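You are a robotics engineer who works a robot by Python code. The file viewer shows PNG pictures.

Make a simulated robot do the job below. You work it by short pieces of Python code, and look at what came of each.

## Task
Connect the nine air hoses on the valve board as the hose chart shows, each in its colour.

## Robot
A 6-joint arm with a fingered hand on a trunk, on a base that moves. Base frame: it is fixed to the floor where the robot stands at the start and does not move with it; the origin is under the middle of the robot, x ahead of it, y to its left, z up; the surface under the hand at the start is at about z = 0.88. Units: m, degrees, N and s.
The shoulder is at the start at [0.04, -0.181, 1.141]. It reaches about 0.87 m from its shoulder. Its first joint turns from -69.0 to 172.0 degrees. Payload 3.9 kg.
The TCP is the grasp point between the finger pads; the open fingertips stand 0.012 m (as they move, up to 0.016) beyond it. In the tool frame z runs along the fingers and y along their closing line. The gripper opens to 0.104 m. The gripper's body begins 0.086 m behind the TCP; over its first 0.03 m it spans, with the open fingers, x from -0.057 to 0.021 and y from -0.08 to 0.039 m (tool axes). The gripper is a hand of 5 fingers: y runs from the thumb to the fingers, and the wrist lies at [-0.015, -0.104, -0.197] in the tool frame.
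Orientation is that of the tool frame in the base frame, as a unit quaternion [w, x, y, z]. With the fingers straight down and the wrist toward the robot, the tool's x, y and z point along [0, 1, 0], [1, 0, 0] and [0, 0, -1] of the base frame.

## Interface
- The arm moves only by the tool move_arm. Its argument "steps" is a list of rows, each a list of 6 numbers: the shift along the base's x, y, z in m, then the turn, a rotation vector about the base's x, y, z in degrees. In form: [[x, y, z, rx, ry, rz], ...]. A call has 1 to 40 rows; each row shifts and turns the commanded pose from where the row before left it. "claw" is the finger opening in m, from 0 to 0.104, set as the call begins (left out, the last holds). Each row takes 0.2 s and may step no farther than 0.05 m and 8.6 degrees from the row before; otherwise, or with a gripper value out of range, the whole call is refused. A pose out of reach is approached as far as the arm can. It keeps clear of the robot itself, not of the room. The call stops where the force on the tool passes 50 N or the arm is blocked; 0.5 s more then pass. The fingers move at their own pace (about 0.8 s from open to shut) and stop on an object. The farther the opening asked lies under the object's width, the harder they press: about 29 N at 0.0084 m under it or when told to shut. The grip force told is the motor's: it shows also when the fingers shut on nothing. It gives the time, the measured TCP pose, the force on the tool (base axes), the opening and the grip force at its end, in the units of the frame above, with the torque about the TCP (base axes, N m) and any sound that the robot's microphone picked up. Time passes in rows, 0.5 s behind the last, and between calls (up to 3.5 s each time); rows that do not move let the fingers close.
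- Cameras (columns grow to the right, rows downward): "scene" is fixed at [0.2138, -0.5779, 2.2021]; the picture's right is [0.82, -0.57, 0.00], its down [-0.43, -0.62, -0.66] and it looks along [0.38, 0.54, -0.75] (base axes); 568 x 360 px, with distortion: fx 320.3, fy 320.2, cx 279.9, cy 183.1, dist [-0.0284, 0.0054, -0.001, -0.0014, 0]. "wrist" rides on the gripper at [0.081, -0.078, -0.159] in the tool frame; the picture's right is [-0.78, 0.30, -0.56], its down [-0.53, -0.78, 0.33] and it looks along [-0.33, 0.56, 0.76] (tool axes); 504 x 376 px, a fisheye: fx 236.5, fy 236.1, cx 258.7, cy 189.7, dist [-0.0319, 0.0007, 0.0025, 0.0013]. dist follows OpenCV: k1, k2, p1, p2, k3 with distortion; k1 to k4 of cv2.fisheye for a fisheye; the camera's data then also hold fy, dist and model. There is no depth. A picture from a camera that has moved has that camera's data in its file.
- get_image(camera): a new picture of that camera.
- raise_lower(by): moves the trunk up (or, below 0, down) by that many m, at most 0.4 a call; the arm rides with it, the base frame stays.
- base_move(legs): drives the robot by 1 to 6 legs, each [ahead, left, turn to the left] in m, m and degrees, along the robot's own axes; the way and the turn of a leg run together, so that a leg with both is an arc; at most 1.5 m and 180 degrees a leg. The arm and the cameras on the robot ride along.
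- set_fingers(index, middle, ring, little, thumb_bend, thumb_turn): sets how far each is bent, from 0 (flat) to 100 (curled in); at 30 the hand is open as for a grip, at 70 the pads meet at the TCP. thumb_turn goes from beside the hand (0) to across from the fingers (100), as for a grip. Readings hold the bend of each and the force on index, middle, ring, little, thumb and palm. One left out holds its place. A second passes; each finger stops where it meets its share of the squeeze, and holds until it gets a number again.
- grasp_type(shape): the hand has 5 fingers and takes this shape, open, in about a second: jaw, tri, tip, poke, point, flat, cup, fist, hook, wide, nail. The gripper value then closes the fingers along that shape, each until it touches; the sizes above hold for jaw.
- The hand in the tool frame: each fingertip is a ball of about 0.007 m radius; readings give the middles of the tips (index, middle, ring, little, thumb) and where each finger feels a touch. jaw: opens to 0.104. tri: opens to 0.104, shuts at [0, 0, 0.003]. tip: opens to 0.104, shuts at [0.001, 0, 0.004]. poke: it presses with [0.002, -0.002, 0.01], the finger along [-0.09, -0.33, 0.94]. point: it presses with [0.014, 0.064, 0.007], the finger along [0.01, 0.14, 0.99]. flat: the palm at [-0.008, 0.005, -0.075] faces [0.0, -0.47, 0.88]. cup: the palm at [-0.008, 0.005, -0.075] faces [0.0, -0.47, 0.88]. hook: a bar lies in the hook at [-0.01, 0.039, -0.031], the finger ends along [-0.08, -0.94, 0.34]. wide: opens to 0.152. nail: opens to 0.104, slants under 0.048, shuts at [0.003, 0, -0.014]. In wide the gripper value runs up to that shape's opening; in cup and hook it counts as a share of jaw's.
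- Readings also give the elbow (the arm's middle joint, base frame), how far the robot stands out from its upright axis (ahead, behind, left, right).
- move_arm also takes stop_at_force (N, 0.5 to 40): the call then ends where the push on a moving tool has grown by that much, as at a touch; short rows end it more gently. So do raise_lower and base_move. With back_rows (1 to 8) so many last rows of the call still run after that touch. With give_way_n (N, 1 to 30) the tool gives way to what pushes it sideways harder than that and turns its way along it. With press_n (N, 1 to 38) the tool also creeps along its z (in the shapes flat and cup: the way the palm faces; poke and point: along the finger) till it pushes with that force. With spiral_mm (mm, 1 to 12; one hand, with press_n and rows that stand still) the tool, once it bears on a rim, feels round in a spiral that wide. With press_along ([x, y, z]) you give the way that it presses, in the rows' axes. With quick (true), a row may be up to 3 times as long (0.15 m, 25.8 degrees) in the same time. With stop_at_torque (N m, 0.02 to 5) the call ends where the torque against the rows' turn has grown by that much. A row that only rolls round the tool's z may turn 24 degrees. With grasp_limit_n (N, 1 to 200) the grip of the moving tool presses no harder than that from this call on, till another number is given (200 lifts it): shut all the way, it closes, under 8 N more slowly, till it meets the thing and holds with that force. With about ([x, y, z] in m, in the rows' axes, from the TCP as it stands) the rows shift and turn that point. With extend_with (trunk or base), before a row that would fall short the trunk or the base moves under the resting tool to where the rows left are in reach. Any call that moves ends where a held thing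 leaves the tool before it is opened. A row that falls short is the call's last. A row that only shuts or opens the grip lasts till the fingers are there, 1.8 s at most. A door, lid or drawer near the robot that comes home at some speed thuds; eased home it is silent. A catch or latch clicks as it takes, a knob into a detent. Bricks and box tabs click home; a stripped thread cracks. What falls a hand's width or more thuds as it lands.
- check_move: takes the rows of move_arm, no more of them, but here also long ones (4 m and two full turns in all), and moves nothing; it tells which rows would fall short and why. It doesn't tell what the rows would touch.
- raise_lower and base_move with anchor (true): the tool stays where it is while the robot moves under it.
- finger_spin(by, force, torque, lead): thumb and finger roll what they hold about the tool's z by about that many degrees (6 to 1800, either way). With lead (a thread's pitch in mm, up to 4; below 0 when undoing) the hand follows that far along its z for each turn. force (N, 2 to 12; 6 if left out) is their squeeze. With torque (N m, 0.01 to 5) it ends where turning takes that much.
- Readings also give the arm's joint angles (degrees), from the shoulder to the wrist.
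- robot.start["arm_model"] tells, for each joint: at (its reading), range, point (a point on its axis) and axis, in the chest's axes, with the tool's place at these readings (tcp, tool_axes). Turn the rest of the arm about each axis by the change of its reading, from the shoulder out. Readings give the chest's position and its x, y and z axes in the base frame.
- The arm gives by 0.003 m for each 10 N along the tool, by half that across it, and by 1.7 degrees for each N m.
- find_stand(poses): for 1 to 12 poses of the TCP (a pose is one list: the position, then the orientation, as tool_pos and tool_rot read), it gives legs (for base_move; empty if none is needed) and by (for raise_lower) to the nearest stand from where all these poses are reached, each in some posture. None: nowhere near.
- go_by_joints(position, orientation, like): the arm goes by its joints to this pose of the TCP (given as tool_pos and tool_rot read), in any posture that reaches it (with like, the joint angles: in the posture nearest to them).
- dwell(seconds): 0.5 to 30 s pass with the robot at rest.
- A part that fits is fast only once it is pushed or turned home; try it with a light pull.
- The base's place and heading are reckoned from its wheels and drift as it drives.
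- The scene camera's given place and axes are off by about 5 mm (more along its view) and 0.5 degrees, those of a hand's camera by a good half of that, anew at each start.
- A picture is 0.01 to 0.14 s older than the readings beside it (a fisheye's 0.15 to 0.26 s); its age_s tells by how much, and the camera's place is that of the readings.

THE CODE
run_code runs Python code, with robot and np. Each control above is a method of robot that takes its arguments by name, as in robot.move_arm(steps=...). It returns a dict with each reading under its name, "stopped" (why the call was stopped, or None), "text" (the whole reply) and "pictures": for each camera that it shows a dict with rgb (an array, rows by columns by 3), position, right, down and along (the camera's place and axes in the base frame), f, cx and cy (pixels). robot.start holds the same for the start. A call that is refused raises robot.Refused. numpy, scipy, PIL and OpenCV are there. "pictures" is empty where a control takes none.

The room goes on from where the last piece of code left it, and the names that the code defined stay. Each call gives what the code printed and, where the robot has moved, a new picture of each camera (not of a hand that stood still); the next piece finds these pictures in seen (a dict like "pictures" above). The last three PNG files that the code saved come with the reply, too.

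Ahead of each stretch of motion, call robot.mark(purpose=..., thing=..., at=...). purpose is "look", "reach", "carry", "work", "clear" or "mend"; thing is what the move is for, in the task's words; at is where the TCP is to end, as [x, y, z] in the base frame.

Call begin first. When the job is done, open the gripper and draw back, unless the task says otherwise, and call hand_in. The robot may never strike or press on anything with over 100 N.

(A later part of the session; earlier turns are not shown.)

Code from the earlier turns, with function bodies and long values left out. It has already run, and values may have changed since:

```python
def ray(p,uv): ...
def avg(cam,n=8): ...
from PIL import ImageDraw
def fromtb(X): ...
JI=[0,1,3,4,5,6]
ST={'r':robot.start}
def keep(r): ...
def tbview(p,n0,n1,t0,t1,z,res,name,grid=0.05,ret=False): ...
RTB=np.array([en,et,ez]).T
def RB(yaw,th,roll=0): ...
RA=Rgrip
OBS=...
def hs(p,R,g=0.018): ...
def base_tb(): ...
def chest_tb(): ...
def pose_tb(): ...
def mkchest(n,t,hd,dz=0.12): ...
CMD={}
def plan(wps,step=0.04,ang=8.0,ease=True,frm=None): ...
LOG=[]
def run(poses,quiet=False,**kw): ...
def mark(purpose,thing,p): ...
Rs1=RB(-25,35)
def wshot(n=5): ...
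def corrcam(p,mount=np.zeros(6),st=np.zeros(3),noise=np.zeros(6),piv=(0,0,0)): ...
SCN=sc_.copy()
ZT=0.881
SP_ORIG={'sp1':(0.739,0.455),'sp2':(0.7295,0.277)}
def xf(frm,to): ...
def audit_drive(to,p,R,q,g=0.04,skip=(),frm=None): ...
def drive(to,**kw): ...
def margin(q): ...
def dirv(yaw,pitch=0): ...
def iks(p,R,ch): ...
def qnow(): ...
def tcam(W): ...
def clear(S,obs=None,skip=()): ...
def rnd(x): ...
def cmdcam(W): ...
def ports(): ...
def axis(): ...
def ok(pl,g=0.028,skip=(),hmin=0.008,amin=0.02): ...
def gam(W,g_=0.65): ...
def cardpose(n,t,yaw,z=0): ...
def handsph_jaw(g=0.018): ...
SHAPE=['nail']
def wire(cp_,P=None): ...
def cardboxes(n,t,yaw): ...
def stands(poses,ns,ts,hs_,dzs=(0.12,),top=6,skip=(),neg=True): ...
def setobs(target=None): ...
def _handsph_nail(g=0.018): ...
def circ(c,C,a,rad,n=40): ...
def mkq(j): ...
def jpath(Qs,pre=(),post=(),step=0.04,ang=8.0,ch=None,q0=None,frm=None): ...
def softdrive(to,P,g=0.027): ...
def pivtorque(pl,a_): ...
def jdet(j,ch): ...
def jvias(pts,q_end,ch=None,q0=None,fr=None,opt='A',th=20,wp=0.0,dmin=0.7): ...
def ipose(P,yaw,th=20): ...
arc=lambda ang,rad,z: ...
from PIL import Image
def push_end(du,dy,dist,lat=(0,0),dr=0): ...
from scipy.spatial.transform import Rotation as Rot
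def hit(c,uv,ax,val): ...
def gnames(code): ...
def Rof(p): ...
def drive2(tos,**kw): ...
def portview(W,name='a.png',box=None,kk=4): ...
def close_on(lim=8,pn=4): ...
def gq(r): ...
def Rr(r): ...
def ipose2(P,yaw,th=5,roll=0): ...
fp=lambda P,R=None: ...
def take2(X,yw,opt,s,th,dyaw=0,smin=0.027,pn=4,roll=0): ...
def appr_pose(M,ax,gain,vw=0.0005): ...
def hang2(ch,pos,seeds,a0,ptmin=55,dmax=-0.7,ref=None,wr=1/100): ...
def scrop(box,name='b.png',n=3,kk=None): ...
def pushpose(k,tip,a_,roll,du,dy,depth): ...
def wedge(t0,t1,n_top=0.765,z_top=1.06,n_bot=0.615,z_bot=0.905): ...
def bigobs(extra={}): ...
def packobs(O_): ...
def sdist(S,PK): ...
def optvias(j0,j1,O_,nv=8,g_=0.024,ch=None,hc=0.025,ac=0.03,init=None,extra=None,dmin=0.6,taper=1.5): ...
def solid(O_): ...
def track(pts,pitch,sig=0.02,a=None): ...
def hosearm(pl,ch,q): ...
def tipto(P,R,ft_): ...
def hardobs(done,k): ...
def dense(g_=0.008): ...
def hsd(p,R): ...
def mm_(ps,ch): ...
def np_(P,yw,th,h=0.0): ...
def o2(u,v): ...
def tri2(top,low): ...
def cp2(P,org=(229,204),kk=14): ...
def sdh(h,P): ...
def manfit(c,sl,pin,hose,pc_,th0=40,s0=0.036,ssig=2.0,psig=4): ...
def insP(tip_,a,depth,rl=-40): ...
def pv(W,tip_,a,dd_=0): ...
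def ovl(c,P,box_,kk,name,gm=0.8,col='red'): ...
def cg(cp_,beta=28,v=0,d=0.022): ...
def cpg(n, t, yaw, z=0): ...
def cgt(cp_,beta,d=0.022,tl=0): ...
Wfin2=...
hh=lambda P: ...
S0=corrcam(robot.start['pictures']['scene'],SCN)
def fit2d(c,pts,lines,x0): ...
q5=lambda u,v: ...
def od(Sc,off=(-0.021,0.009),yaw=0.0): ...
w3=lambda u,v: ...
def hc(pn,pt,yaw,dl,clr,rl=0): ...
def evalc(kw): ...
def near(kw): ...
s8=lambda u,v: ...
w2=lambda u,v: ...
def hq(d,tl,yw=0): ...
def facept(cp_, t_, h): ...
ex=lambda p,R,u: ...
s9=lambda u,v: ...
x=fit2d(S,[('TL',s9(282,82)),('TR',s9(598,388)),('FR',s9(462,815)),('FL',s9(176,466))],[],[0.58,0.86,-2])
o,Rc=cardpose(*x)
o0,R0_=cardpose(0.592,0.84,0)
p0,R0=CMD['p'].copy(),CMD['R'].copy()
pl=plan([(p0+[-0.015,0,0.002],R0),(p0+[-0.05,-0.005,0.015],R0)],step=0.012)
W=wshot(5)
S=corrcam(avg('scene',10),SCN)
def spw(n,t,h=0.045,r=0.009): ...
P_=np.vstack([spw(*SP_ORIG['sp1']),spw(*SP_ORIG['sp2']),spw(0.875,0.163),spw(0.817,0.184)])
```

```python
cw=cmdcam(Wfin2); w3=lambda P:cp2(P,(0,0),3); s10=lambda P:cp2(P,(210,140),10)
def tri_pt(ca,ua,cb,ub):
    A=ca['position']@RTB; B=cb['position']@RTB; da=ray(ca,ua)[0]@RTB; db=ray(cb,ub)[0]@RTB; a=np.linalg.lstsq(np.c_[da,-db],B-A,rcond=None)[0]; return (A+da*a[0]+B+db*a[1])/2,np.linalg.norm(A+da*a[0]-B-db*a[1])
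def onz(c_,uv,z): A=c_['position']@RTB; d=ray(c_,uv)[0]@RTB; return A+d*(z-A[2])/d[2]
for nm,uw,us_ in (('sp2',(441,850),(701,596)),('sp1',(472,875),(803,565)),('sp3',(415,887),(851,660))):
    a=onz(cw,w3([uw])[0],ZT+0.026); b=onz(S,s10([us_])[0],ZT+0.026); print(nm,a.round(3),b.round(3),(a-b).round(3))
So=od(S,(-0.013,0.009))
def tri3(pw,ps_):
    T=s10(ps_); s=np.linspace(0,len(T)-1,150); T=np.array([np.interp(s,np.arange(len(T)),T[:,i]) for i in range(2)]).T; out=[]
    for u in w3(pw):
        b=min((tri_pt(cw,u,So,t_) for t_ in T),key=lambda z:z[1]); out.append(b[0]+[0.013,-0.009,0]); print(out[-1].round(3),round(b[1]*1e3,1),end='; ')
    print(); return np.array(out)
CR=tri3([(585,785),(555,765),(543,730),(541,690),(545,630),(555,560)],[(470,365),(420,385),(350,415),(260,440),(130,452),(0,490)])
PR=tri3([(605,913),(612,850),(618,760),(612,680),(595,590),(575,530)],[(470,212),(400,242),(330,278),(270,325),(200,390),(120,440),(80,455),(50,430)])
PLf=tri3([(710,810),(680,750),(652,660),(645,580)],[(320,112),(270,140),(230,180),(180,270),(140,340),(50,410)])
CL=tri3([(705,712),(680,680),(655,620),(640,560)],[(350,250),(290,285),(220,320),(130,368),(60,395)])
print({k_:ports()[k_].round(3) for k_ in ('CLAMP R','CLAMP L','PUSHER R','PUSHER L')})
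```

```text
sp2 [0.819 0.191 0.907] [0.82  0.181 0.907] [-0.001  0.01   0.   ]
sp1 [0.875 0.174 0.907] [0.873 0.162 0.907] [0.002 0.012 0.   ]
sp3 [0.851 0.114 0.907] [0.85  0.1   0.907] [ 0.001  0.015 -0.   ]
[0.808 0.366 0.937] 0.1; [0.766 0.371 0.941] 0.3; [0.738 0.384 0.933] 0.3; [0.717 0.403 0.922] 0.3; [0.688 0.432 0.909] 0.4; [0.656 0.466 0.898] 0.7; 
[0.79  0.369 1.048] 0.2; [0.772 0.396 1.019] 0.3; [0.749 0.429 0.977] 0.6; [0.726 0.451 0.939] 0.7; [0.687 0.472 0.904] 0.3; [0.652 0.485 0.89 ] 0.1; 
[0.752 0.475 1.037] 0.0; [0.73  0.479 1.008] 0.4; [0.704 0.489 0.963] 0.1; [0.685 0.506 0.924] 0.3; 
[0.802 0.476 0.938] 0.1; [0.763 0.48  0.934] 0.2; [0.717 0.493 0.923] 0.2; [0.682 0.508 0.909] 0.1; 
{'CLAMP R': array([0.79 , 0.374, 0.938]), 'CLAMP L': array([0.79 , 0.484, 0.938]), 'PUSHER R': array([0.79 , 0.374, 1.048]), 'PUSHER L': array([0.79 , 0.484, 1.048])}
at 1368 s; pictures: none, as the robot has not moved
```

```python
Pp=ports(); A_=[];B_=[]
for k_,uv_ in (('CLAMP R',(447,373)),('PUSHER L',(303,120))):
    X_=Pp[k_]-axis()*0.016; a=onz(S,s10([uv_])[0],X_[2]); print(k_,X_.round(3),a.round(3),(X_-a).round(3)); A_.append(a[:2]); B_.append(X_[:2])
X_=Pp['AIR']-axis()*0.016; a=onz(S,cp2([(715,395)],(140,85),9)[0],X_[2]); print('AIR',(X_-a).round(3)); A_.append(a[:2]); B_.append(X_[:2])
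for k_,uv_ in (('CLAMP R',(587,786)),('GATE R',(1219,552)),('STOP R',(1114,455))):
    X_=Pp[k_]-axis()*0.016; a=onz(cw,w3([uv_])[0],X_[2]); print('wrist',k_,(X_-a).round(3))
```

```text
CLAMP R [0.774 0.374 0.938] [0.801 0.367 0.938] [-0.027  0.007 -0.   ]
PUSHER L [0.774 0.484 1.048] [0.799 0.476 1.048] [-0.025  0.008  0.   ]
AIR [-0.021  0.011  0.   ]
wrist CLAMP R [-0.021 -0.002  0.   ]
wrist GATE R [-0.011  0.001  0.   ]
wrist STOP R [-0.01   0.001  0.   ]
at 1368 s; pictures: none, as the robot has not moved
```

```python
So=od(S,(-0.005,0.010))
def tri3(pw,ps_):
    T=s10(ps_); s=np.linspace(0,len(T)-1,150); T=np.array([np.interp(s,np.arange(len(T)),T[:,i]) for i in range(2)]).T; out=[]
    for u in w3(pw):
        b=min((tri_pt(cw,u,So,t_) for t_ in T),key=lambda z:z[1]); out.append(b[0]+[0.005,-0.010,0]); print(out[-1].round(3),round(b[1]*1e3,1),end='; ')
    print(); return np.array(out)
CR=tri3([(585,785),(555,765),(543,730),(541,690),(545,630),(555,560)],[(470,365),(420,385),(350,415),(260,440),(130,452),(0,490)])
PR=tri3([(605,913),(612,850),(618,760),(612,680),(595,590),(575,530)],[(470,212),(400,242),(330,278),(270,325),(200,390),(120,440),(80,455),(50,430)])
PLf=tri3([(710,810),(680,750),(652,660),(645,580)],[(320,112),(270,140),(230,180),(180,270),(140,340),(50,410)])
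CL=tri3([(705,712),(680,680),(655,620),(640,560)],[(350,250),(290,285),(220,320),(130,368),(60,395)])
I=Image.new('RGB',(900,900),'white'); dd=ImageDraw.Draw(I); mp=lambda P:((0.56-P[1])*3600,(0.86-P[0])*3600)
for C_,col in ((CR,'blue'),(PR,'black'),(PLf,'cyan'),(CL,'gray')):
    dd.line([mp(p_) for p_ in C_],fill=col,width=18)
    for p_ in C_: dd.text((mp(p_)[0]+14,mp(p_)[1]),'%d'%((p_[2]-ZT)*1e3),fill='red')
u,v=mp(SP_ORIG['sp1']); dd.ellipse([u-38,v-38,u+38,v+38],outline='green',width=3); dd.ellipse([u-180,v-180,u+180,v+180],outline='green')
for n_ in np.arange(0.62,0.86,0.02): dd.text((2,mp((n_,0))[1]),'%.2f'%n_,fill='black')
for t_ in np.arange(0.32,0.56,0.02): dd.text((mp((0,t_))[0],2),'%.2f'%t_,fill='black')
I.save('a.png')
```

```text
[0.797 0.366 0.939] 0.0; [0.756 0.371 0.943] 0.3; [0.727 0.385 0.936] 0.1; [0.706 0.404 0.925] 0.2; [0.674 0.434 0.916] 0.3; [0.645 0.466 0.902] 0.7; 
[0.78  0.369 1.049] 0.3; [0.762 0.396 1.02 ] 0.4; [0.742 0.428 0.976] 0.6; [0.718 0.449 0.939] 0.4; [0.679 0.471 0.904] 0.3; [0.627 0.492 0.915] 0.0; 
[0.747 0.473 1.036] 0.6; [0.725 0.476 1.006] 0.7; [0.699 0.487 0.96 ] 0.5; [0.678 0.505 0.923] 0.7; 
[0.793 0.475 0.938] 0.2; [0.753 0.479 0.936] 0.2; [0.707 0.492 0.925] 0.3; [0.672 0.507 0.912] 0.2;
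at 1368 s; pictures: a.png
```

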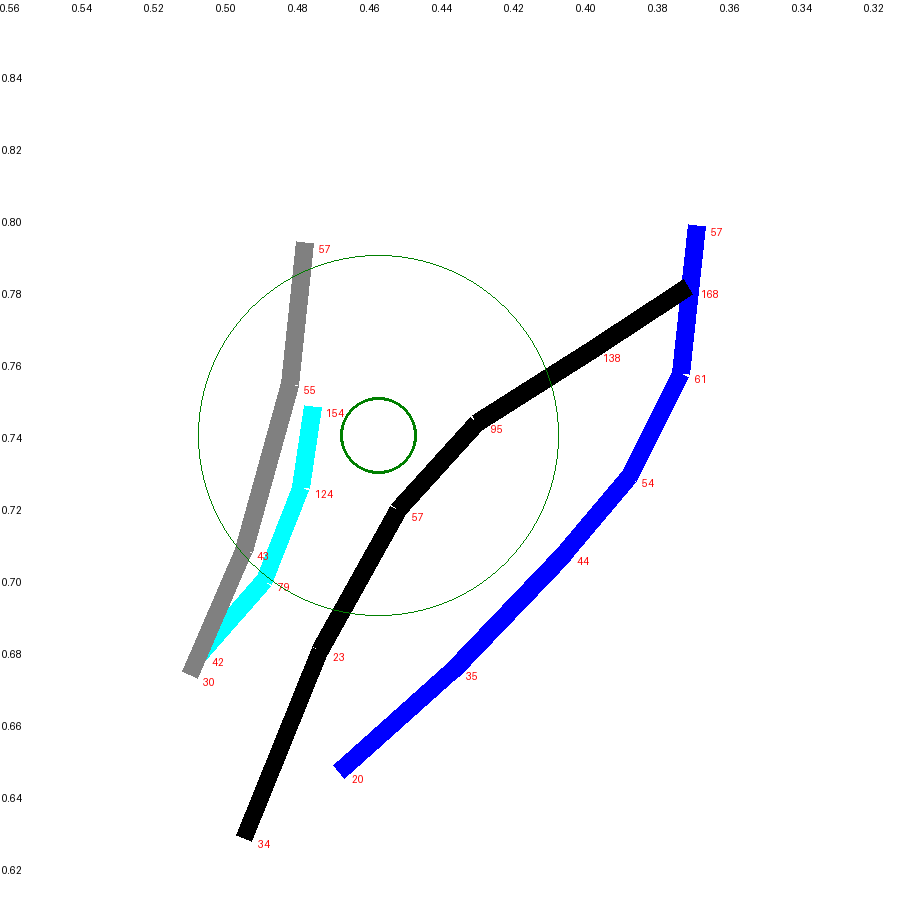

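```python
for r_ in LOG:
    if r_.get('shape')=='tip' and round(r_['time_s'],1) in (35.3,40.0,47.7,50.8):
        Rm=RTB.T@Rot.from_quat(np.roll(r_['tool_rot'],-1)).as_matrix(); print(r_['time_s'],'yaw of y %.1f'%np.degrees(np.arctan2(Rm[1,1],Rm[0,1])),Rm[:,2].round(2),r_['fingertips'])
print([r_['fingertips'] for r_ in LOG if r_.get('shape')=='tip' and round(r_['time_s'],1) in (42.2,)])
print((_handsph_nail(0.04)*1e3).round().astype(int).tolist()); print((handsph_jaw(0.04)*1e3).round().astype(int).tolist())
print({k_:(OBS[k_][0].round(3).tolist(),OBS[k_][1].round(3).tolist()) for k_ in ('wallB','board','cups','plate','bars')})
```

```text
35.3 yaw of y 65.0 [ 0.52 -0.24 -0.82] [[0.0004, 0.0145, 0.0044], [-0.0091, -0.0034, -0.0524], [-0.0249, -0.008, -0.06], [-0.036, -0.0067, -0.0664], [-0.0001, -0.0194, 0.0036]]
40.0 yaw of y 65.0 [ 0.52 -0.24 -0.82] [[0.0004, 0.0145, 0.0044], [-0.0091, -0.0019, -0.0578], [-0.0245, -0.0046, -0.0658], [-0.0371, -0.0051, -0.0704], [-0.0001, -0.0194, 0.0036]]
47.7 yaw of y 65.1 [ 0.52 -0.24 -0.82] [[-0.0007, 0.0151, 0.0038], [-0.0079, -0.0037, -0.0497], [-0.0253, -0.0071, -0.0579], [-0.0355, -0.008, -0.0634], [0.0002, -0.019, 0.0033]]
50.8 yaw of y 65.1 [ 0.52 -0.24 -0.82] [[-0.0007, 0.0151, 0.0038], [-0.0082, -0.0017, -0.0586], [-0.0248, -0.005, -0.065], [-0.0373, -0.0062, -0.0698], [0.0002, -0.0173, 0.0029]]
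[[[0.0002, 0.0288, 0.0041], [-0.0091, -0.0039, -0.0467], [-0.0257, -0.0074, -0.0555], [-0.036, -0.0076, -0.0624], [0.0004, -0.0296, 0.0035]]]
[[2, 27, -14, 7], [2, 42, -19, 8], [5, 50, -42, 10], [8, 27, -80, 14], [2, -28, -16, 8], [2, -49, -22, 9], [0, -50, -60, 16], [0, -40, -90, 22], [-11, 30, -32, 9], [-28, 23, -40, 9], [-45, 22, -52, 9], [-10, 4, -33, 8], [-26, 4, -39, 8], [-42, 5, -46, 8], [-42, 18, -88, 16], [-17, 20, -85, 20], [-35, -20, -105, 23], [0, -20, -105, 23], [-15, -60, -140, 40], [-15, -104, -197, 52], [83, -82, -168, 22]]
[[6, 27, 4, 8], [-11, 27, 4, 8], [-28, 27, 0, 8], [-43, 27, -15, 8], [6, 40, -16, 9], [-11, 40, -16, 9], [-28, 40, -20, 9], [-43, 40, -35, 9], [6, 42, -44, 11], [-11, 42, -44, 11], [-28, 42, -48, 11], [-45, 42, -58, 11], [0, -28, 3, 8], [0, -40, -20, 9], [8, 27, -80, 14], [0, -50, -60, 16], [0, -40, -90, 22], [-42, 18, -88, 16], [-17, 20, -85, 20], [-35, -20, -105, 23], [0, -20, -105, 23], [-15, -60, -140, 40], [-15, -104, -197, 52], [83, -82, -168, 22]]
{'wallB': ([1.1, 0.0, 1.5], [0.1, 2.0, 1.5]), 'board': ([0.875, 0.647, 1.016], [0.015, 0.404, 0.135]), 'cups': ([0.555, -0.02, 0.908], [0.105, 0.08, 0.031]), 'plate': ([0.535, -0.32, 0.926], [0.075, 0.16, 0.049]), 'bars': ([0.7, -0.322, 0.896], [0.073, 0.152, 0.019])}
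at 1368 s; pictures: none, as the robot has not moved
```

```python
def handsph_tip(g):
    h=g*500
    return np.array([[0,h+7,4,8],[3,h+16,-14,9],[6,h*0.7+28,-44,11],[8,27,-80,14],[0,-h-7,3,8],[0,-h-18,-18,9],[0,-h*0.5-40,-60,16],[0,-40,-90,22],[-11,30,-42,9],[-28,23,-50,9],[-45,22,-61,9],[-10,4,-43,8],[-26,2,-51,8],[-40,2,-58,8],[-42,18,-88,16],[-17,20,-85,20],[-35,-20,-105,23],[0,-20,-105,23],[-15,-60,-140,40],[-15,-104,-197,52],[83,-82,-168,22]],float)/1e3
def handsph(g=0.018): return handsph_jaw(g) if SHAPE[0]=='jaw' else handsph_tip(g) if SHAPE[0]=='tip' else _handsph_nail(g)
def dense(C_,n=30):
    s=np.linspace(0,len(C_)-1,n); return np.array([np.interp(s,np.arange(len(C_)),C_[:,i]) for i in range(3)]).T
HZ={'CR':dense(CR),'PR':dense(PR),'PL':dense(PLf),'CL':dense(CL)}
def hclear(p,R,g_,off_=(0,0,0)):
    H=handsph_tip(g_); S_=np.c_[p+H[:,:3]@R.T,H[:,3]]; o={}
    for k_,C_ in HZ.items(): o[k_]=int(1e3*((np.linalg.norm(S_[:,None,:3]-(C_+off_)[None],axis=2)-S_[:,None,3]).min()-0.003))
    return o
def spp(P,opt,yaw,th,h=0.0,roll=0,hz=0.040):
    R=RB(yaw,th,roll) if opt=='B' else RA(yaw,th,roll); return np.array([P[0],P[1],ZT+hz+h])-R@np.array([0,0,0.004]),R
out=[]
for P in [(0.724,0.430),(0.73,0.425),(0.715,0.43)]:
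  for opt in 'AB':
    for yaw in (0,15,30,45,60,75):
      for th in (20,30,40,50):
        ps=spp(P,opt,yaw,th); o=hclear(*ps,0.034); out.append((min(o.values()),P,opt,yaw,th,o))
out.sort(key=lambda z:-z[0])
for o_ in 'AB':
    for x_ in [z for z in out if z[2]==o_][:7]: print(x_)
```

```text
(7, (0.715, 0.43), 'A', 60, 20, {'CR': 8, 'PR': 7, 'PL': 40, 'CL': 41})
(7, (0.715, 0.43), 'A', 60, 30, {'CR': 7, 'PR': 7, 'PL': 44, 'CL': 41})
(5, (0.724, 0.43), 'A', 60, 30, {'CR': 6, 'PR': 5, 'PL': 41, 'CL': 39})
(5, (0.724, 0.43), 'A', 75, 30, {'CR': 5, 'PR': 7, 'PL': 50, 'CL': 45})
(5, (0.73, 0.425), 'A', 45, 20, {'CR': 10, 'PR': 5, 'PL': 29, 'CL': 36})
(5, (0.73, 0.425), 'A', 45, 30, {'CR': 7, 'PR': 5, 'PL': 37, 'CL': 36})
(4, (0.73, 0.425), 'A', 60, 30, {'CR': 4, 'PR': 9, 'PL': 45, 'CL': 42})
(5, (0.724, 0.43), 'B', 60, 40, {'CR': 5, 'PR': 5, 'PL': 35, 'CL': 39})
(5, (0.73, 0.425), 'B', 60, 40, {'CR': 5, 'PR': 9, 'PL': 38, 'CL': 42})
(4, (0.715, 0.43), 'B', 60, 30, {'CR': 6, 'PR': 4, 'PL': 25, 'CL': 41})
(4, (0.715, 0.43), 'B', 60, 40, {'CR': 4, 'PR': 7, 'PL': 39, 'CL': 41})
(3, (0.73, 0.425), 'B', 45, 30, {'CR': 3, 'PR': 5, 'PL': 20, 'CL': 36})
(2, (0.724, 0.43), 'B', 60, 50, {'CR': 2, 'PR': 5, 'PL': 47, 'CL': 39})
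(2, (0.73, 0.425), 'B', 60, 50, {'CR': 2, 'PR': 9, 'PL': 51, 'CL': 42})
at 1368 s; pictures: none, as the robot has not moved
```

```python
SHAPE[0]='tip'; setobs(); OBS.update(cardboxes(0.58-0.022,0.862+0.008,-2.7))
OFF=np.array([-0.018,0.010])
SP={'sp2':np.array([0.820,0.181]),'sp1':np.array([0.874,0.162])}; TG={'sp2':np.array([0.7295,0.277]),'sp1':np.array([0.722,0.430])}
for k_,P in (('sp1',SP['sp1']),('sp2',SP['sp2']),('sp3',(0.85,0.10))): OBS[k_]=(np.r_[np.array(P)+OFF,0.907],np.array([0.011,0.011,0.026]),np.eye(3))
sk2=tuple(k_ for k_ in OBS if k_.startswith('hose'))+('table',)
for yaw in (0,15,30,40,50):
    print(yaw,'sp2 pick',rnd(clear(hs(*spp(SP['sp2']+OFF,'A',yaw,30),0.04),skip=sk2+('sp2',))),'place',rnd(clear(hs(*spp(TG['sp2']+OFF,'A',yaw,30),0.04),skip=sk2+('sp2',))),'sp1 pick',rnd(clear(hs(*spp(SP['sp1']+OFF,'A',yaw,30),0.04),skip=sk2+('sp1','sp2'))))
PS=[spp(SP['sp1']+OFF,'A',42,30),spp(SP['sp1']+OFF,'A',42,30,0.05),spp(TG['sp1']+OFF,'A',57,30),spp(TG['sp1']+OFF,'A',57,30,0.08),spp(SP['sp2']+OFF,'A',25,30),spp(TG['sp2']+OFF,'A',30,30),spp(TG['sp2']+OFF,'A',30,30,0.06)]
res=stands(PS,(0.05,0.085),(0.2,0.28,0.36,0.44,0.52),(0,10,20,30,40),dzs=(0.2,0.1),top=12,skip=sk2,neg=False)
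```

```text
0 sp2 pick (0.034, 'sp3', 1) place (0.061, 'plug PUSHER R', 20) sp1 pick (-0.004, 'board', 20)
15 sp2 pick (0.028, 'sp1', 0) place (0.069, 'plug CLAMP R', 4) sp1 pick (0.013, 'sp3', 1)
30 sp2 pick (0.022, 'sp1', 0) place (0.075, 'plug CLAMP R', 4) sp1 pick (0.012, 'sp3', 9)
40 sp2 pick (0.016, 'sp1', 1) place (0.08, 'plug CLAMP R', 4) sp1 pick (0.012, 'sp3', 9)
50 sp2 pick (0.011, 'sp1', 1) place (0.085, 'plug CLAMP R', 4) sp1 pick (0.012, 'sp3', 9)
(25, [35, 41, 33, 25, 46, 33, 27], (0.05, 0.52, 30, 0.1))
(23, [27, 38, 23, 28, 46, 34, 32], (0.05, 0.44, 40, 0.2))
(19, [23, 35, 19, 25, 45, 33, 37], (0.085, 0.52, 30, 0.2))
(19, [20, 27, 19, 22, 45, 34, 25], (0.05, 0.52, 20, 0.1))
(18, [42, 52, 18, 24, 45, 34, 29], (0.085, 0.44, 40, 0.2))
(18, [42, 48, 20, 22, 39, 27, 18], (0.05, 0.44, 30, 0.1))
(17, [30, 41, 17, 20, 41, 24, 28], (0.05, 0.36, 40, 0.2))
(17, [39, 45, 17, 19, 43, 31, 21], (0.085, 0.52, 20, 0.1))
(14, [14, 30, 34, 36, 44, 42, 28], (0.05, 0.52, 40, 0.2))
(14, [53, 47, 16, 19, 35, 24, 14], (0.085, 0.44, 30, 0.1))
(12, [37, 39, 12, 14, 29, 22, 14], (0.05, 0.28, 40, 0.1))
(12, [52, 46, 22, 21, 32, 21, 12], (0.05, 0.36, 40, 0.1))
at 1368 s; pictures: none, as the robot has not moved
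```

```python
ST4=(0.05,0.47,38.2); b0=base_tb(); ch=chest_tb()
hv=spp(SP['sp2']+OFF+[-0.005,0.005],'A',25,30,0.075); hv0=xf(ST4,b0)(*hv); print(hv[0].round(3),hv0[0].round(3),[(q[JI].round().astype(int).tolist(),round(margin(q)),round(jdet(q[JI],ch),2)) for q in iks(*hv0,ch)])
ch4=mkchest(*ST4,0.2)
for ps in PS: print([(q[JI].round().astype(int).tolist(),round(margin(q)),round(jdet(q[JI],ch4),2)) for q in iks(*ps,ch4) if margin(q)>5])
print(qnow()[JI].round(),jdet(qnow()[JI],ch))
```

```text
[0.795 0.195 0.999] [0.627 0.506 0.999] [([-2, 55, 84, 11, -68, 119], 47, np.float64(-1.54)), ([-2, 55, 84, -169, 68, -61], -5, np.float64(2.49))]
[([22, 44, 41, 16, -36, 79], 39, np.float64(-1.08))]
[([17, 49, 54, 19, -45, 82], 52, np.float64(-1.45))]
[([3, 22, 91, -9, -61, 88], 25, np.float64(-2.63))]
[([6, 26, 103, -3, -75, 86], 31, np.float64(-2.27))]
[([7, 43, 65, 0, -57, 113], 48, np.float64(-2.15))]
[([-6, 36, 92, -8, -71, 118], 37, np.float64(-2.3))]
[([-7, 43, 101, -1, -79, 119], 36, np.float64(-1.72))]
[ -1.  30. 104.  27. -39. -64.] -1.6149430980922783
at 1368 s; pictures: none, as the robot has not moved
```

```python
j0=qnow()[JI]; j1=max([q for q in iks(*hv0,ch) if q[5]<0],key=margin)[JI]
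HP2=np.vstack([C_[::4] for C_ in HZ.values()]+[np.array([(0.6,0.6,0.92),(0.62,0.62,0.96),(0.66,0.64,1.0),(0.56,0.55,0.9),(0.63,0.52,0.94),(0.68,0.56,0.96)])])+np.r_[OFF,0]
HS3={'q%d'%i:(p_,np.ones(3)*0.004,np.eye(3)) for i,p_ in enumerate(HP2)}
O_=solid(bigobs(HS3))
V=optvias(j0,j1,O_,nv=8,g_=0.06,hc=0.04,ac=0.05)
pl=jpath(V+[hv0])
good=ok(pl,0.06); print([(p.round(2).tolist(),rnd(clear(hs(p,R,0.06),O_))[:2]) for p,R in pl[::3]])
audit_drive(ST4,*hv0,ST['qend'],0.04)
print(min(rnd(clear(hs(*xf(b0,b0+(np.array(ST4)-b0)*u)(*hv0),0.04),HS3)) for u in np.linspace(0,1,20)))
```

```text
cost 10.5 [[-3, 36, 108, 24, -46, -43], [-7, 47, 111, 17, -58, -2], [-9, 55, 108, 12, -68, 38], [-7, 57, 97, 11, -70, 79]]
rows 23 ikerr 0.000 jump 11 margin (33, 5, [-7, 47, 111, 17, -58, -3]) arm (0.169, 'cardface', 7, 22) hand (0.038, 'cardface', 0, 8) end [-2, 55, 84, 11, -68, 119]
[([0.54, 0.78, 0.98], (0.047, 'cardface')), ([0.53, 0.72, 1.0], (0.046, 'cardrib')), ([0.53, 0.67, 1.01], (0.044, 'cardface')), ([0.54, 0.62, 1.01], (0.038, 'cardface')), ([0.56, 0.59, 1.01], (0.053, 'q33')), ([0.58, 0.56, 1.01], (0.059, 'q37')), ([0.6, 0.53, 1.0], (0.054, 'q20')), ([0.62, 0.51, 1.0], (0.04, 'q20'))]
drive [-0.06  -0.348  0.   ] arm (0.11536522492544969, 'hose PUSHER R', 7, np.float64(0.86)) hand (0.030624927181145824, 'hose PUSHER R', 5, np.float64(0.57)) max n 0.050
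(0.036, 'q20', 4)
at 1368 s; pictures: scene, wrist
```

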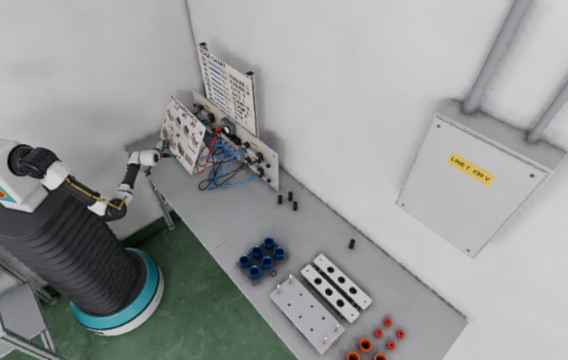

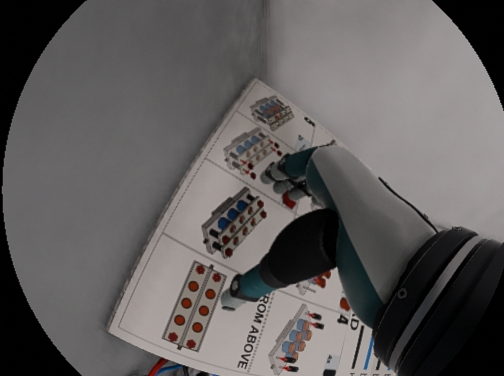

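```python
if good:
    mark('reach','spacer',spp(SP['sp2']+OFF,'A',25,30)[0])
    r=keep(robot.grasp_type(shape='tip')); print(r['finger_gap'],r['stopped'])
    r=run(pl,hold=1,claw=0.04,grasp_limit_n=10)
    Wk=wshot(8); Image.fromarray(gam(tcam(Wk),0.65)['rgb'].astype(np.uint8)).resize((1512,1128),Image.LANCZOS).save('a.png')
    S=corrcam(avg('scene',8),SCN); ovl(S,wire(cardpose(*x)),(140,85,250,195),9,'b.png')
```

```text
0.0924 None
t 1374.8 stop: None | tcp [0.6271 0.5045 0.9985] err mm [ 0. -1. -1.] [ 0.1 -0.1 -0.1] | F [-0.8 -0.4 -0.1] gap 0.0403 grip 0.1 ff [0.1, 0.1, 0.1, 0.0, 0.0, 0.0]
at 1375 s; pictures: scene, wrist, a.png, b.png
```

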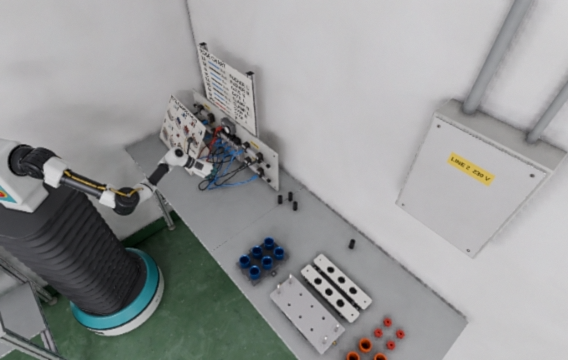

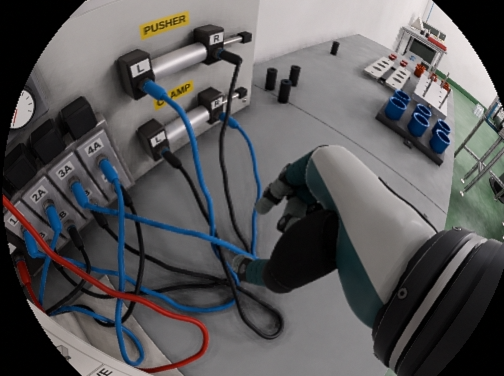

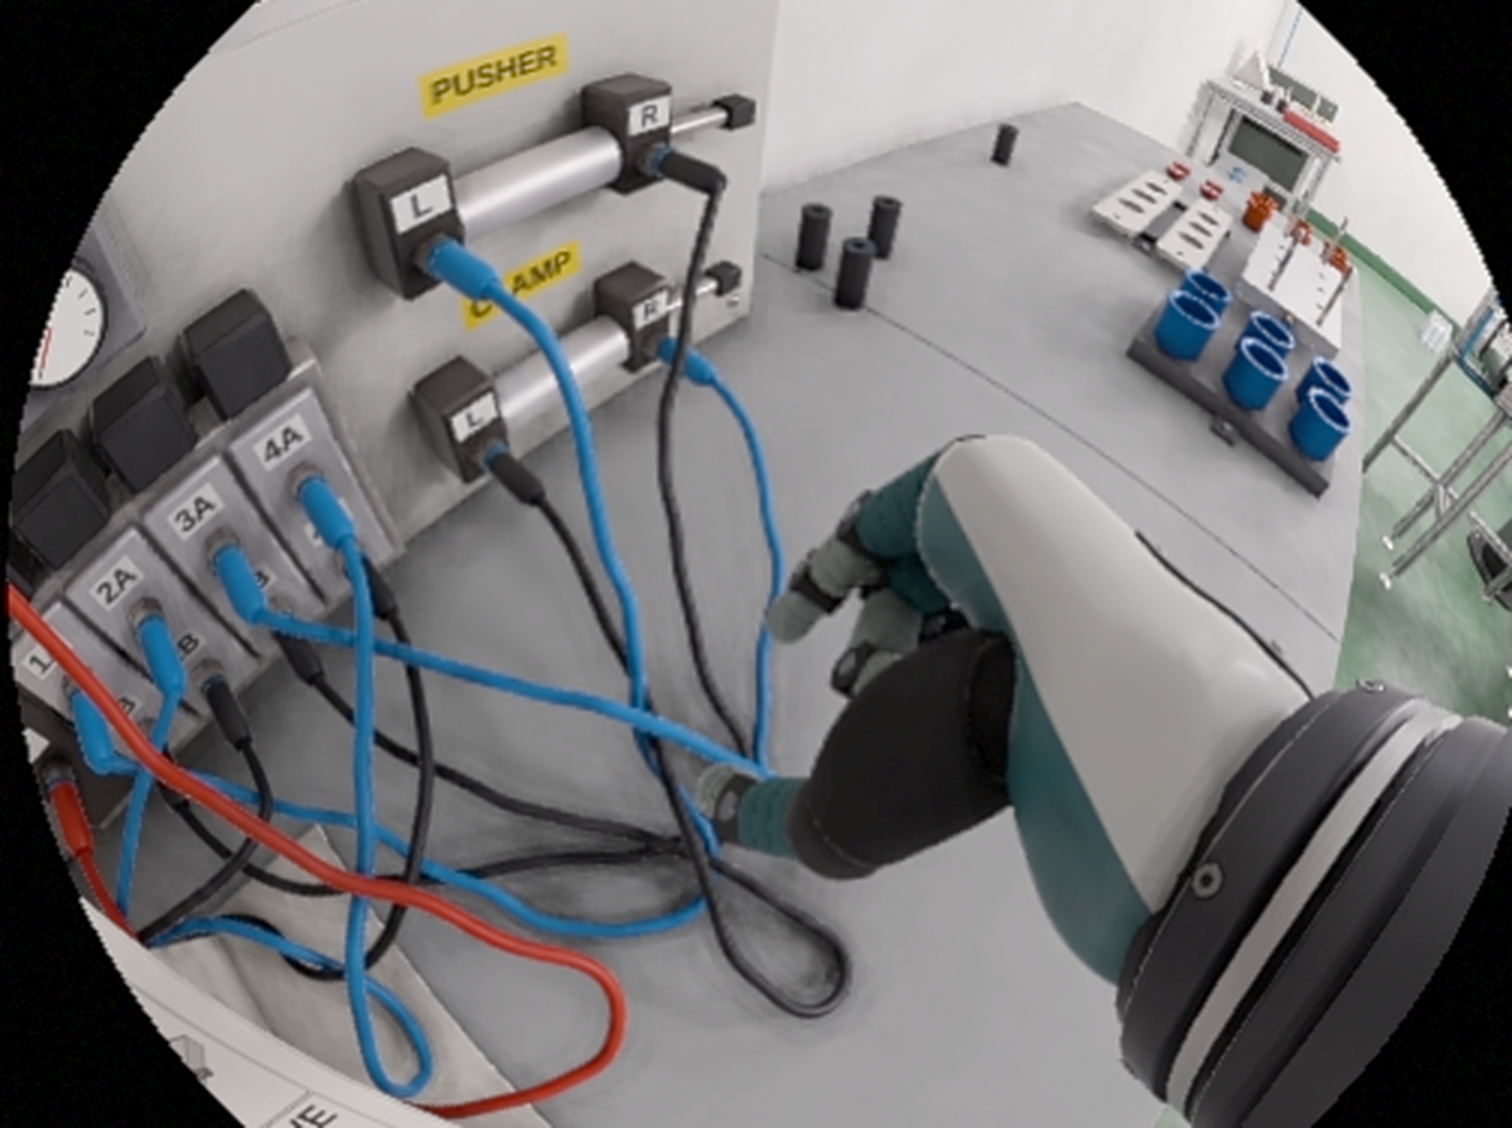

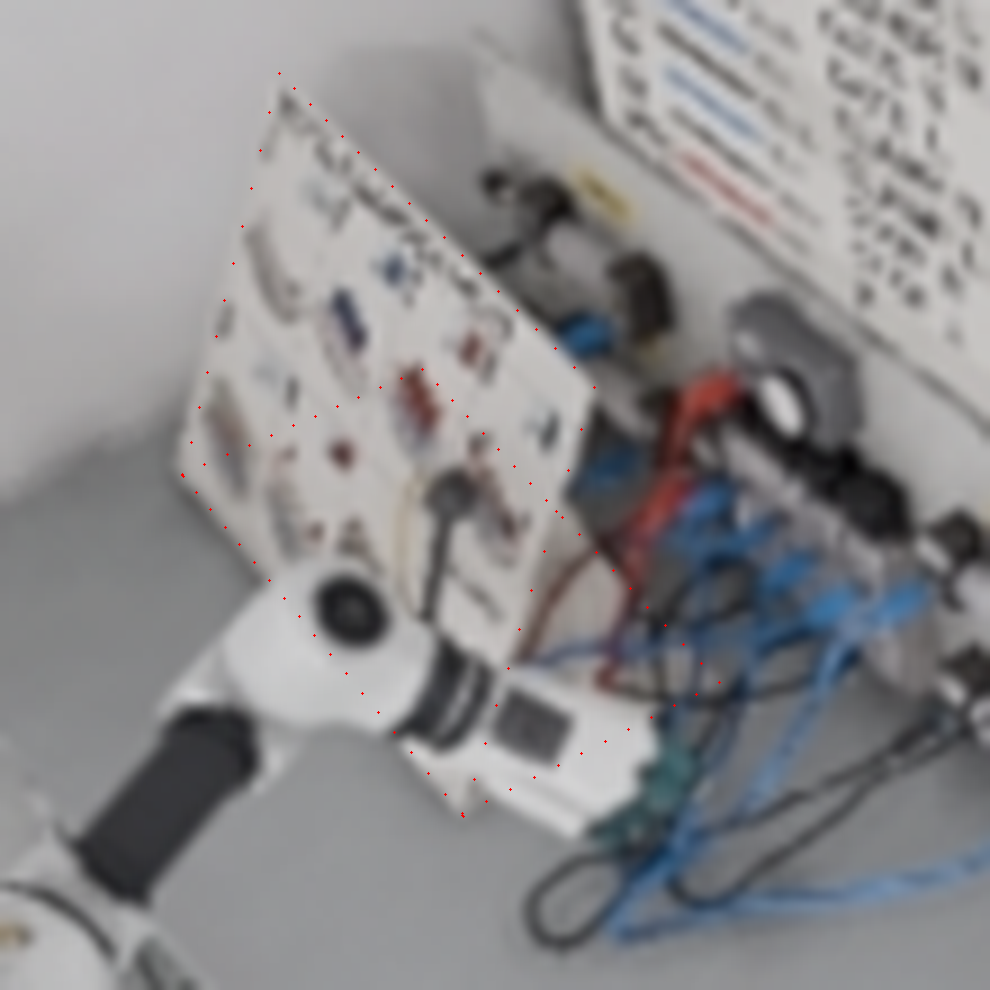

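```python
ck=cmdcam(Wk)
for nm,uw,Pw in (('sp2',(857,246),(0.820,0.181)),('sp1',(816,210),(0.874,0.162)),('sp3',(886,202),(0.85,0.10))):
    a=onz(ck,w3([uw])[0],ZT+0.052); print(nm,a.round(3),(a[:2]-Pw).round(3))
mark('reach','spacer',spp(SP['sp2']+OFF,'A',25,30)[0])
r=drive(ST4,stop_at_force=8) if False else drive(ST4)
W=wshot(6); Ws2=W; c=cmdcam(W)
Image.fromarray(gam(c,0.7)['rgb'].astype(np.uint8)).resize((1512,1128),Image.LANCZOS).save('a.png')
tbview(gam(c,0.7),0.74,0.92,0.07,0.25,ZT+0.052,0.0002,'b.png',grid=0.02)
```

```text
sp2 [0.818 0.196 0.933] [-0.002  0.015]
sp1 [0.872 0.176 0.933] [-0.002  0.014]
sp3 [0.849 0.115 0.933] [-0.001  0.015]
t 1378.5 stop: None | tcp [0.789  0.1971 0.9985] err mm None None | F [-1.1 -1.4 -0.5] gap 0.0403 grip 0.0 ff [0.0, 0.0, 0.0, 0.0, 0.1, 0.0]
base [ 0.0441  0.4739 38.    ]
at 1378 s; pictures: scene, wrist, a.png, b.png
```

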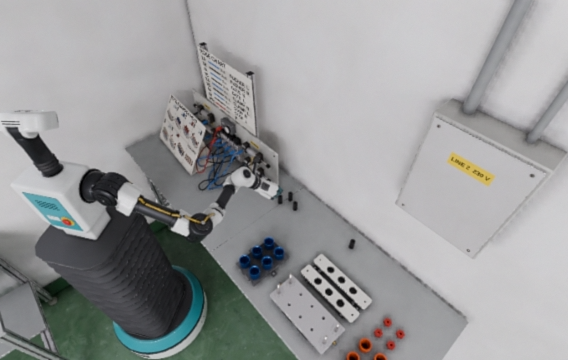

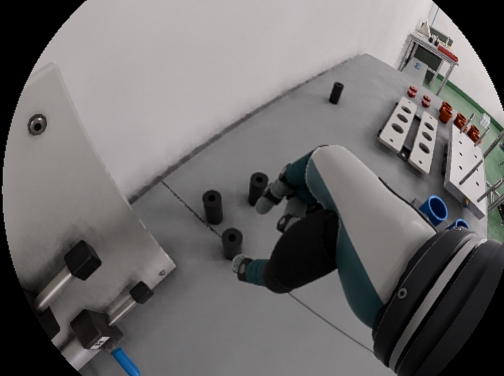

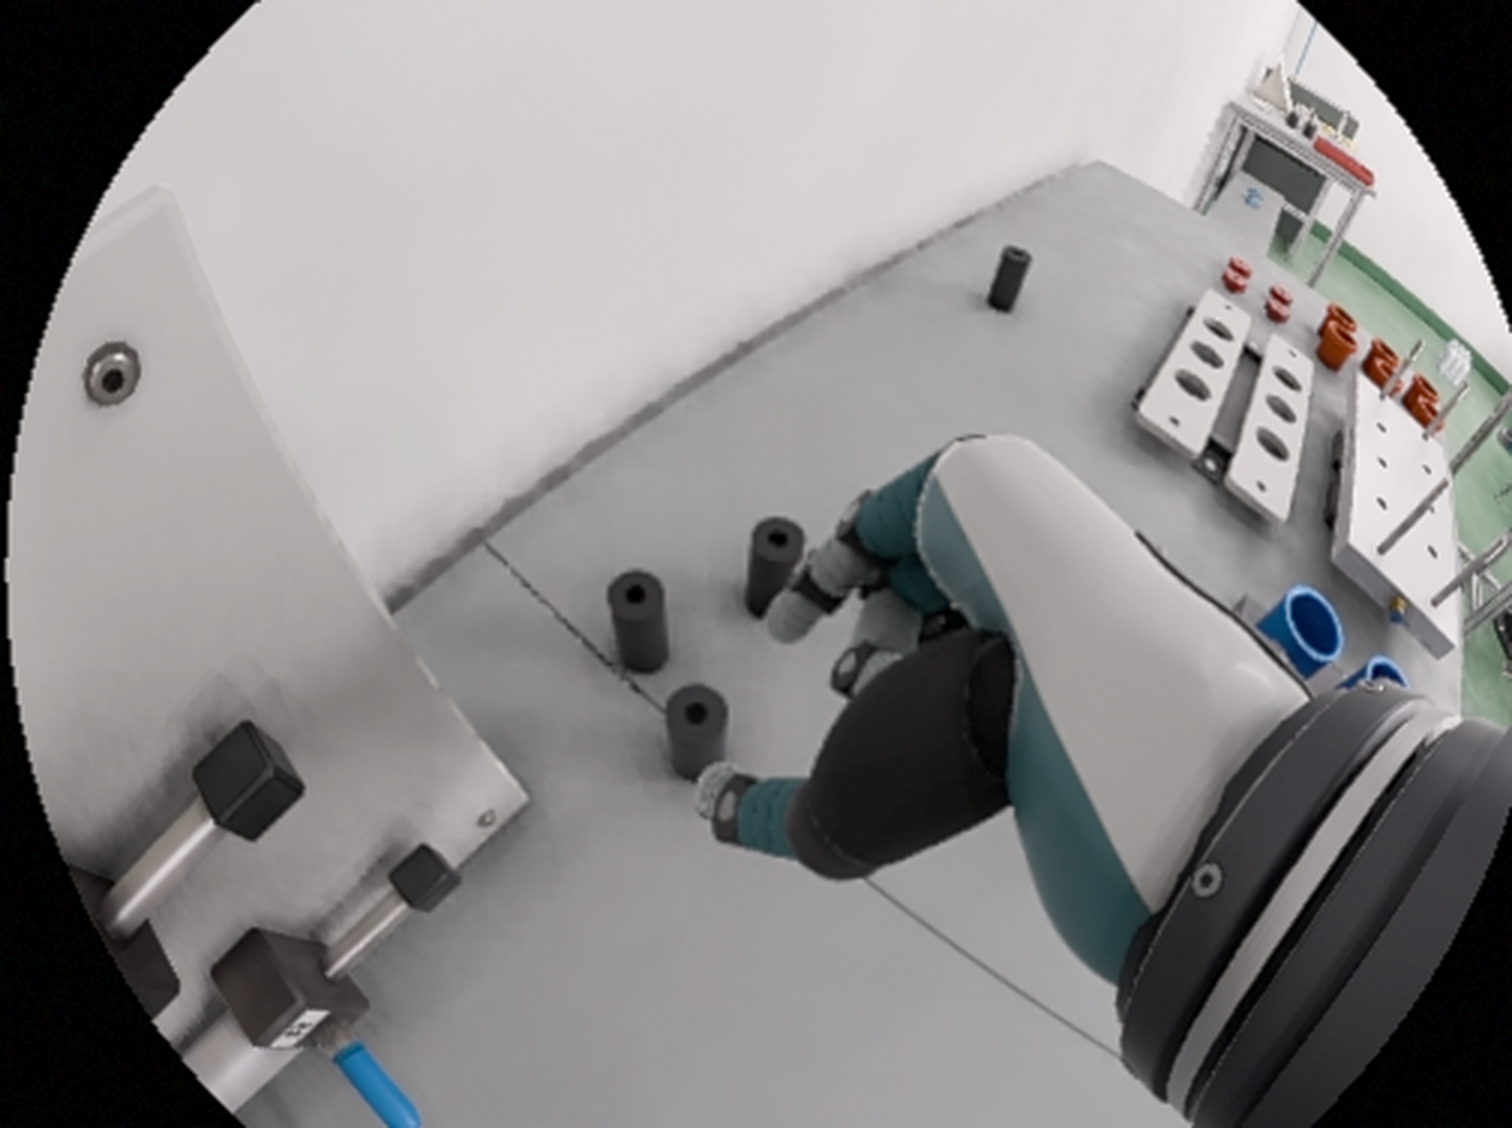

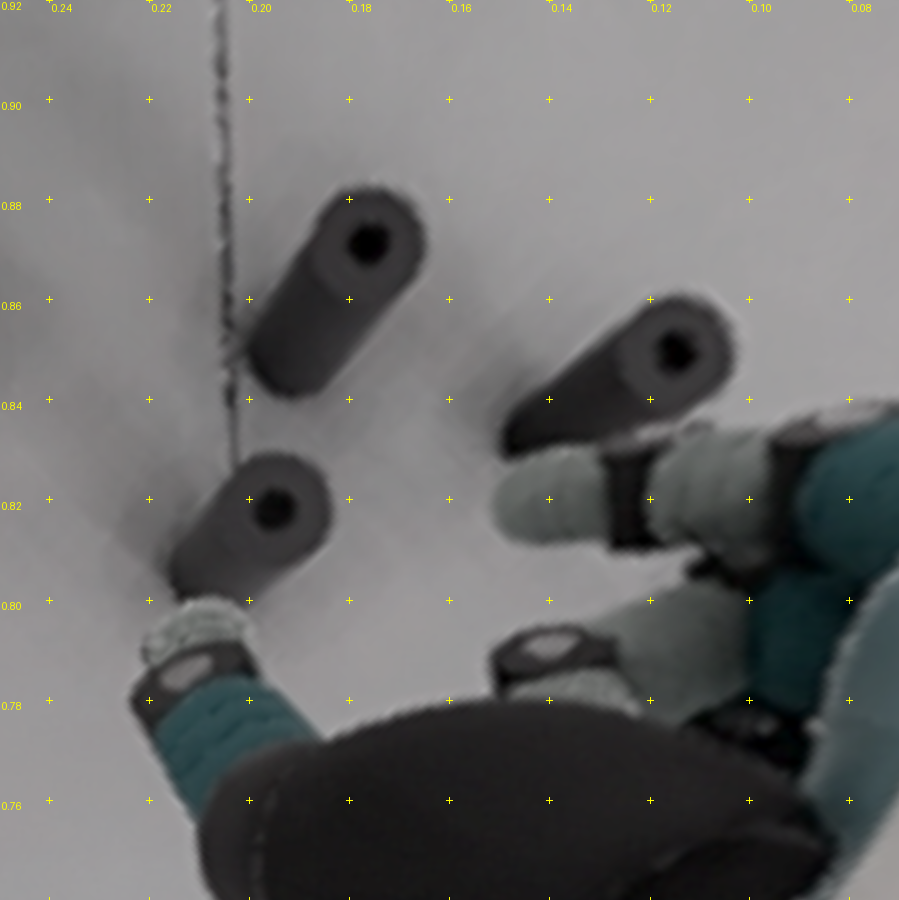

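```python
OFF=np.array([-0.002,0.014]); SPO={'sp2':np.array([0.818,0.1952]),'sp1':np.array([0.8713,0.176]),'sp3':np.array([0.8495,0.1145])}
for k_,P in SPO.items(): OBS[k_]=(np.r_[P,0.907],np.array([0.011,0.011,0.026]),np.eye(3))
g2=spp(SPO['sp2'],'A',25,30); g1=spp(SPO['sp2']-dirv(25)[:2]*0.004,'A',25,30,0.028)
pl=plan([g1,g2],step=0.02)
if ok(pl,0.04,skip=('sp2',),hmin=0.008):
    r=run(pl,hold=1)
    W=wshot(5); c=cmdcam(W)
    I=tbview(gam(c,0.7),0.77,0.89,0.13,0.25,ZT+0.052,0.00015,None,grid=0.02,ret=True); I.save('b.png')
    pm,Rm=pose_tb(); print('tips',[(pm+Rm@np.array(r['fingertips'][i])).round(4) for i in (0,4)])
```

```text
rows 6 ikerr 0.000 jump 4 margin (48, 0, [1, 53, 81, 9, -67, 117]) arm (0.081, 'hose PUSHER R', 7, 5) hand (0.023, 'sp1', 0, 5) end [12, 43, 61, -1, -55, 111]
t 1380.8 stop: None | tcp [0.8155 0.1935 0.9245] err mm [-0.7 -0.9  0. ] [-0.2  0.1 -0.1] | F [-0.2 -0.8  0.2] gap 0.0403 grip 0.1 ff [0.0, 0.1, 0.0, 0.0, 0.0, 0.1]
tips [array([0.8288, 0.1701, 0.9207]), array([0.8052, 0.2192, 0.9212])]
at 1381 s; pictures: scene, wrist, b.png
```

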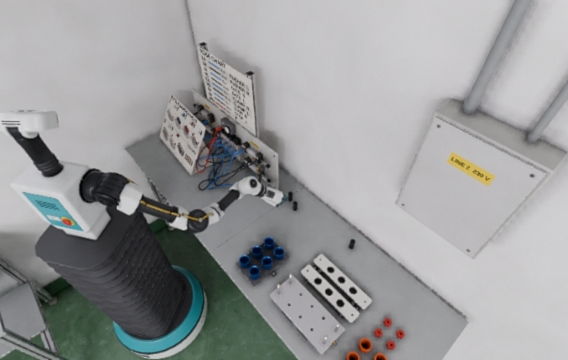

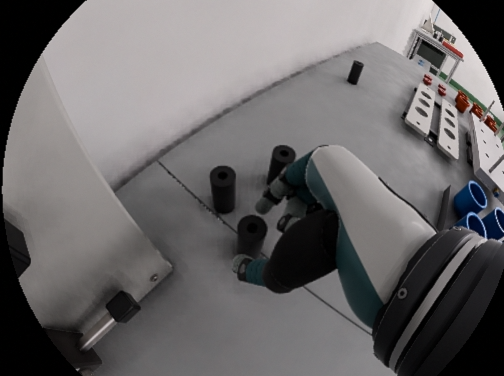

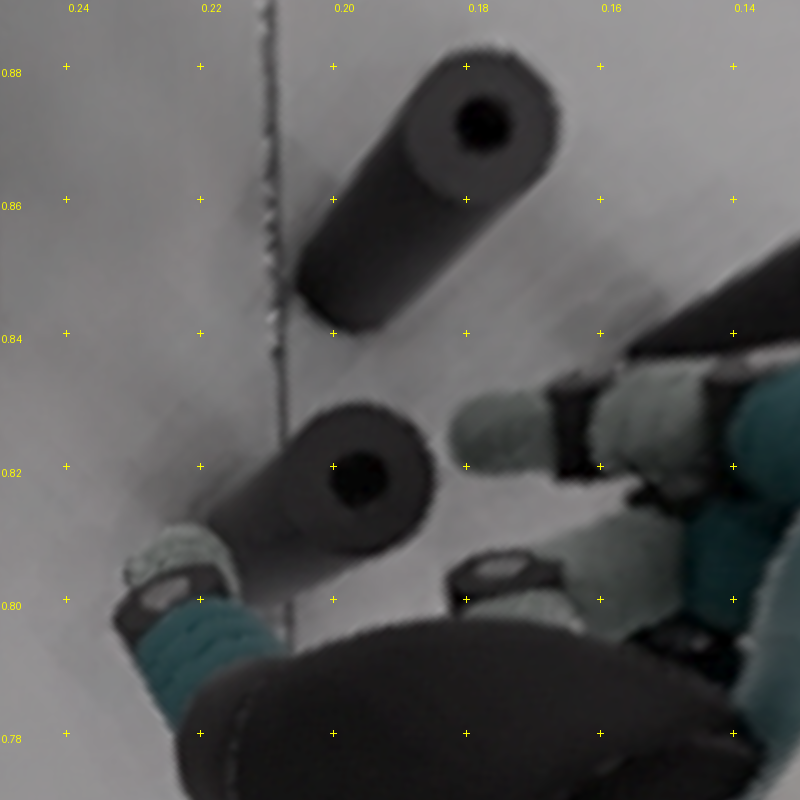

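```python
r=run([],hold=4,claw=0,grasp_limit_n=10); print(r.get('touch'))
if 0.012<r['finger_gap']<0.024 and r['finger forces'][0]>4:
    p0,R0=pose_tb(); d=np.r_[TG['sp2']+[-0.004,0.013]-np.array([0.818,0.196]),0]
    pl=plan([(p0+d*0.05+[0,0,0.016],R0),(p0+d*0.5+[0,0,0.026],R0),(p0+d*0.97+[0,0,0.016],R0),(p0+d+[0,0,0.005],R0)],step=0.02)
    if ok(pl,0.022,skip=('sp2',),hmin=0.008):
        mark('carry','spacer',p0+d); r=run(pl,hold=1)
        W=wshot(5); c=cmdcam(W); Ws3=W
        P_=(CMD['p']+CMD['R']@np.array([0,0,0.004]))
        ovl(c,spw(P_[0],P_[1],0.052,0.011)+RTB@np.array([0,0,0.005]),(200,180,310,290),8,'b.png',gm=0.6); print(P_.round(4),p0.round(4))
```

```text
t 1383.0 stop: None | tcp [0.8153 0.1934 0.9245] err mm [-0.6 -0.7  0. ] [-0.1  0.1 -0.1] | F [ 0.7 -0.2  0.6] gap 0.0166 grip 10.3 ff [9.5, 0.0, 0.0, 0.0, 9.9, 0.0]
    {'mean force': [-0.08, -0.09, 0.23], 'touch': [[0.0011, 0.0108, 0.0049], None, None, None, [0.0014, -0.0115, 0.0029]]}
[[0.0011, 0.0108, 0.0049], None, None, None, [0.0014, -0.0115, 0.0029]]
rows 9 ikerr 0.000 jump 6 margin (37, 8, [-2, 36, 90, -9, -74, 120]) arm (0.083, 'hose PUSHER R', 7, 0) hand (0.03, 'sp1', 0, 0) end [-2, 36, 90, -9, -74, 120]
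t 1385.3 stop: None | tcp [0.722  0.2875 0.9315] err mm [-0.8  0.1  2. ] [ 0.2 -0.3 -0.1] | F [ 0.5 -0.1  0. ] gap 0.0167 grip 10.4 ff [9.3, 0.0, 0.0, 0.0, 9.6, 0.1]
    {'touch': [[0.0013, 0.0106, 0.0059], None, None, None, [0.0008, -0.012, 0.0029]]}
[0.7244 0.2883 0.9266] [0.8153 0.1934 0.9245]
at 1385 s; pictures: scene, wrist, b.png
```

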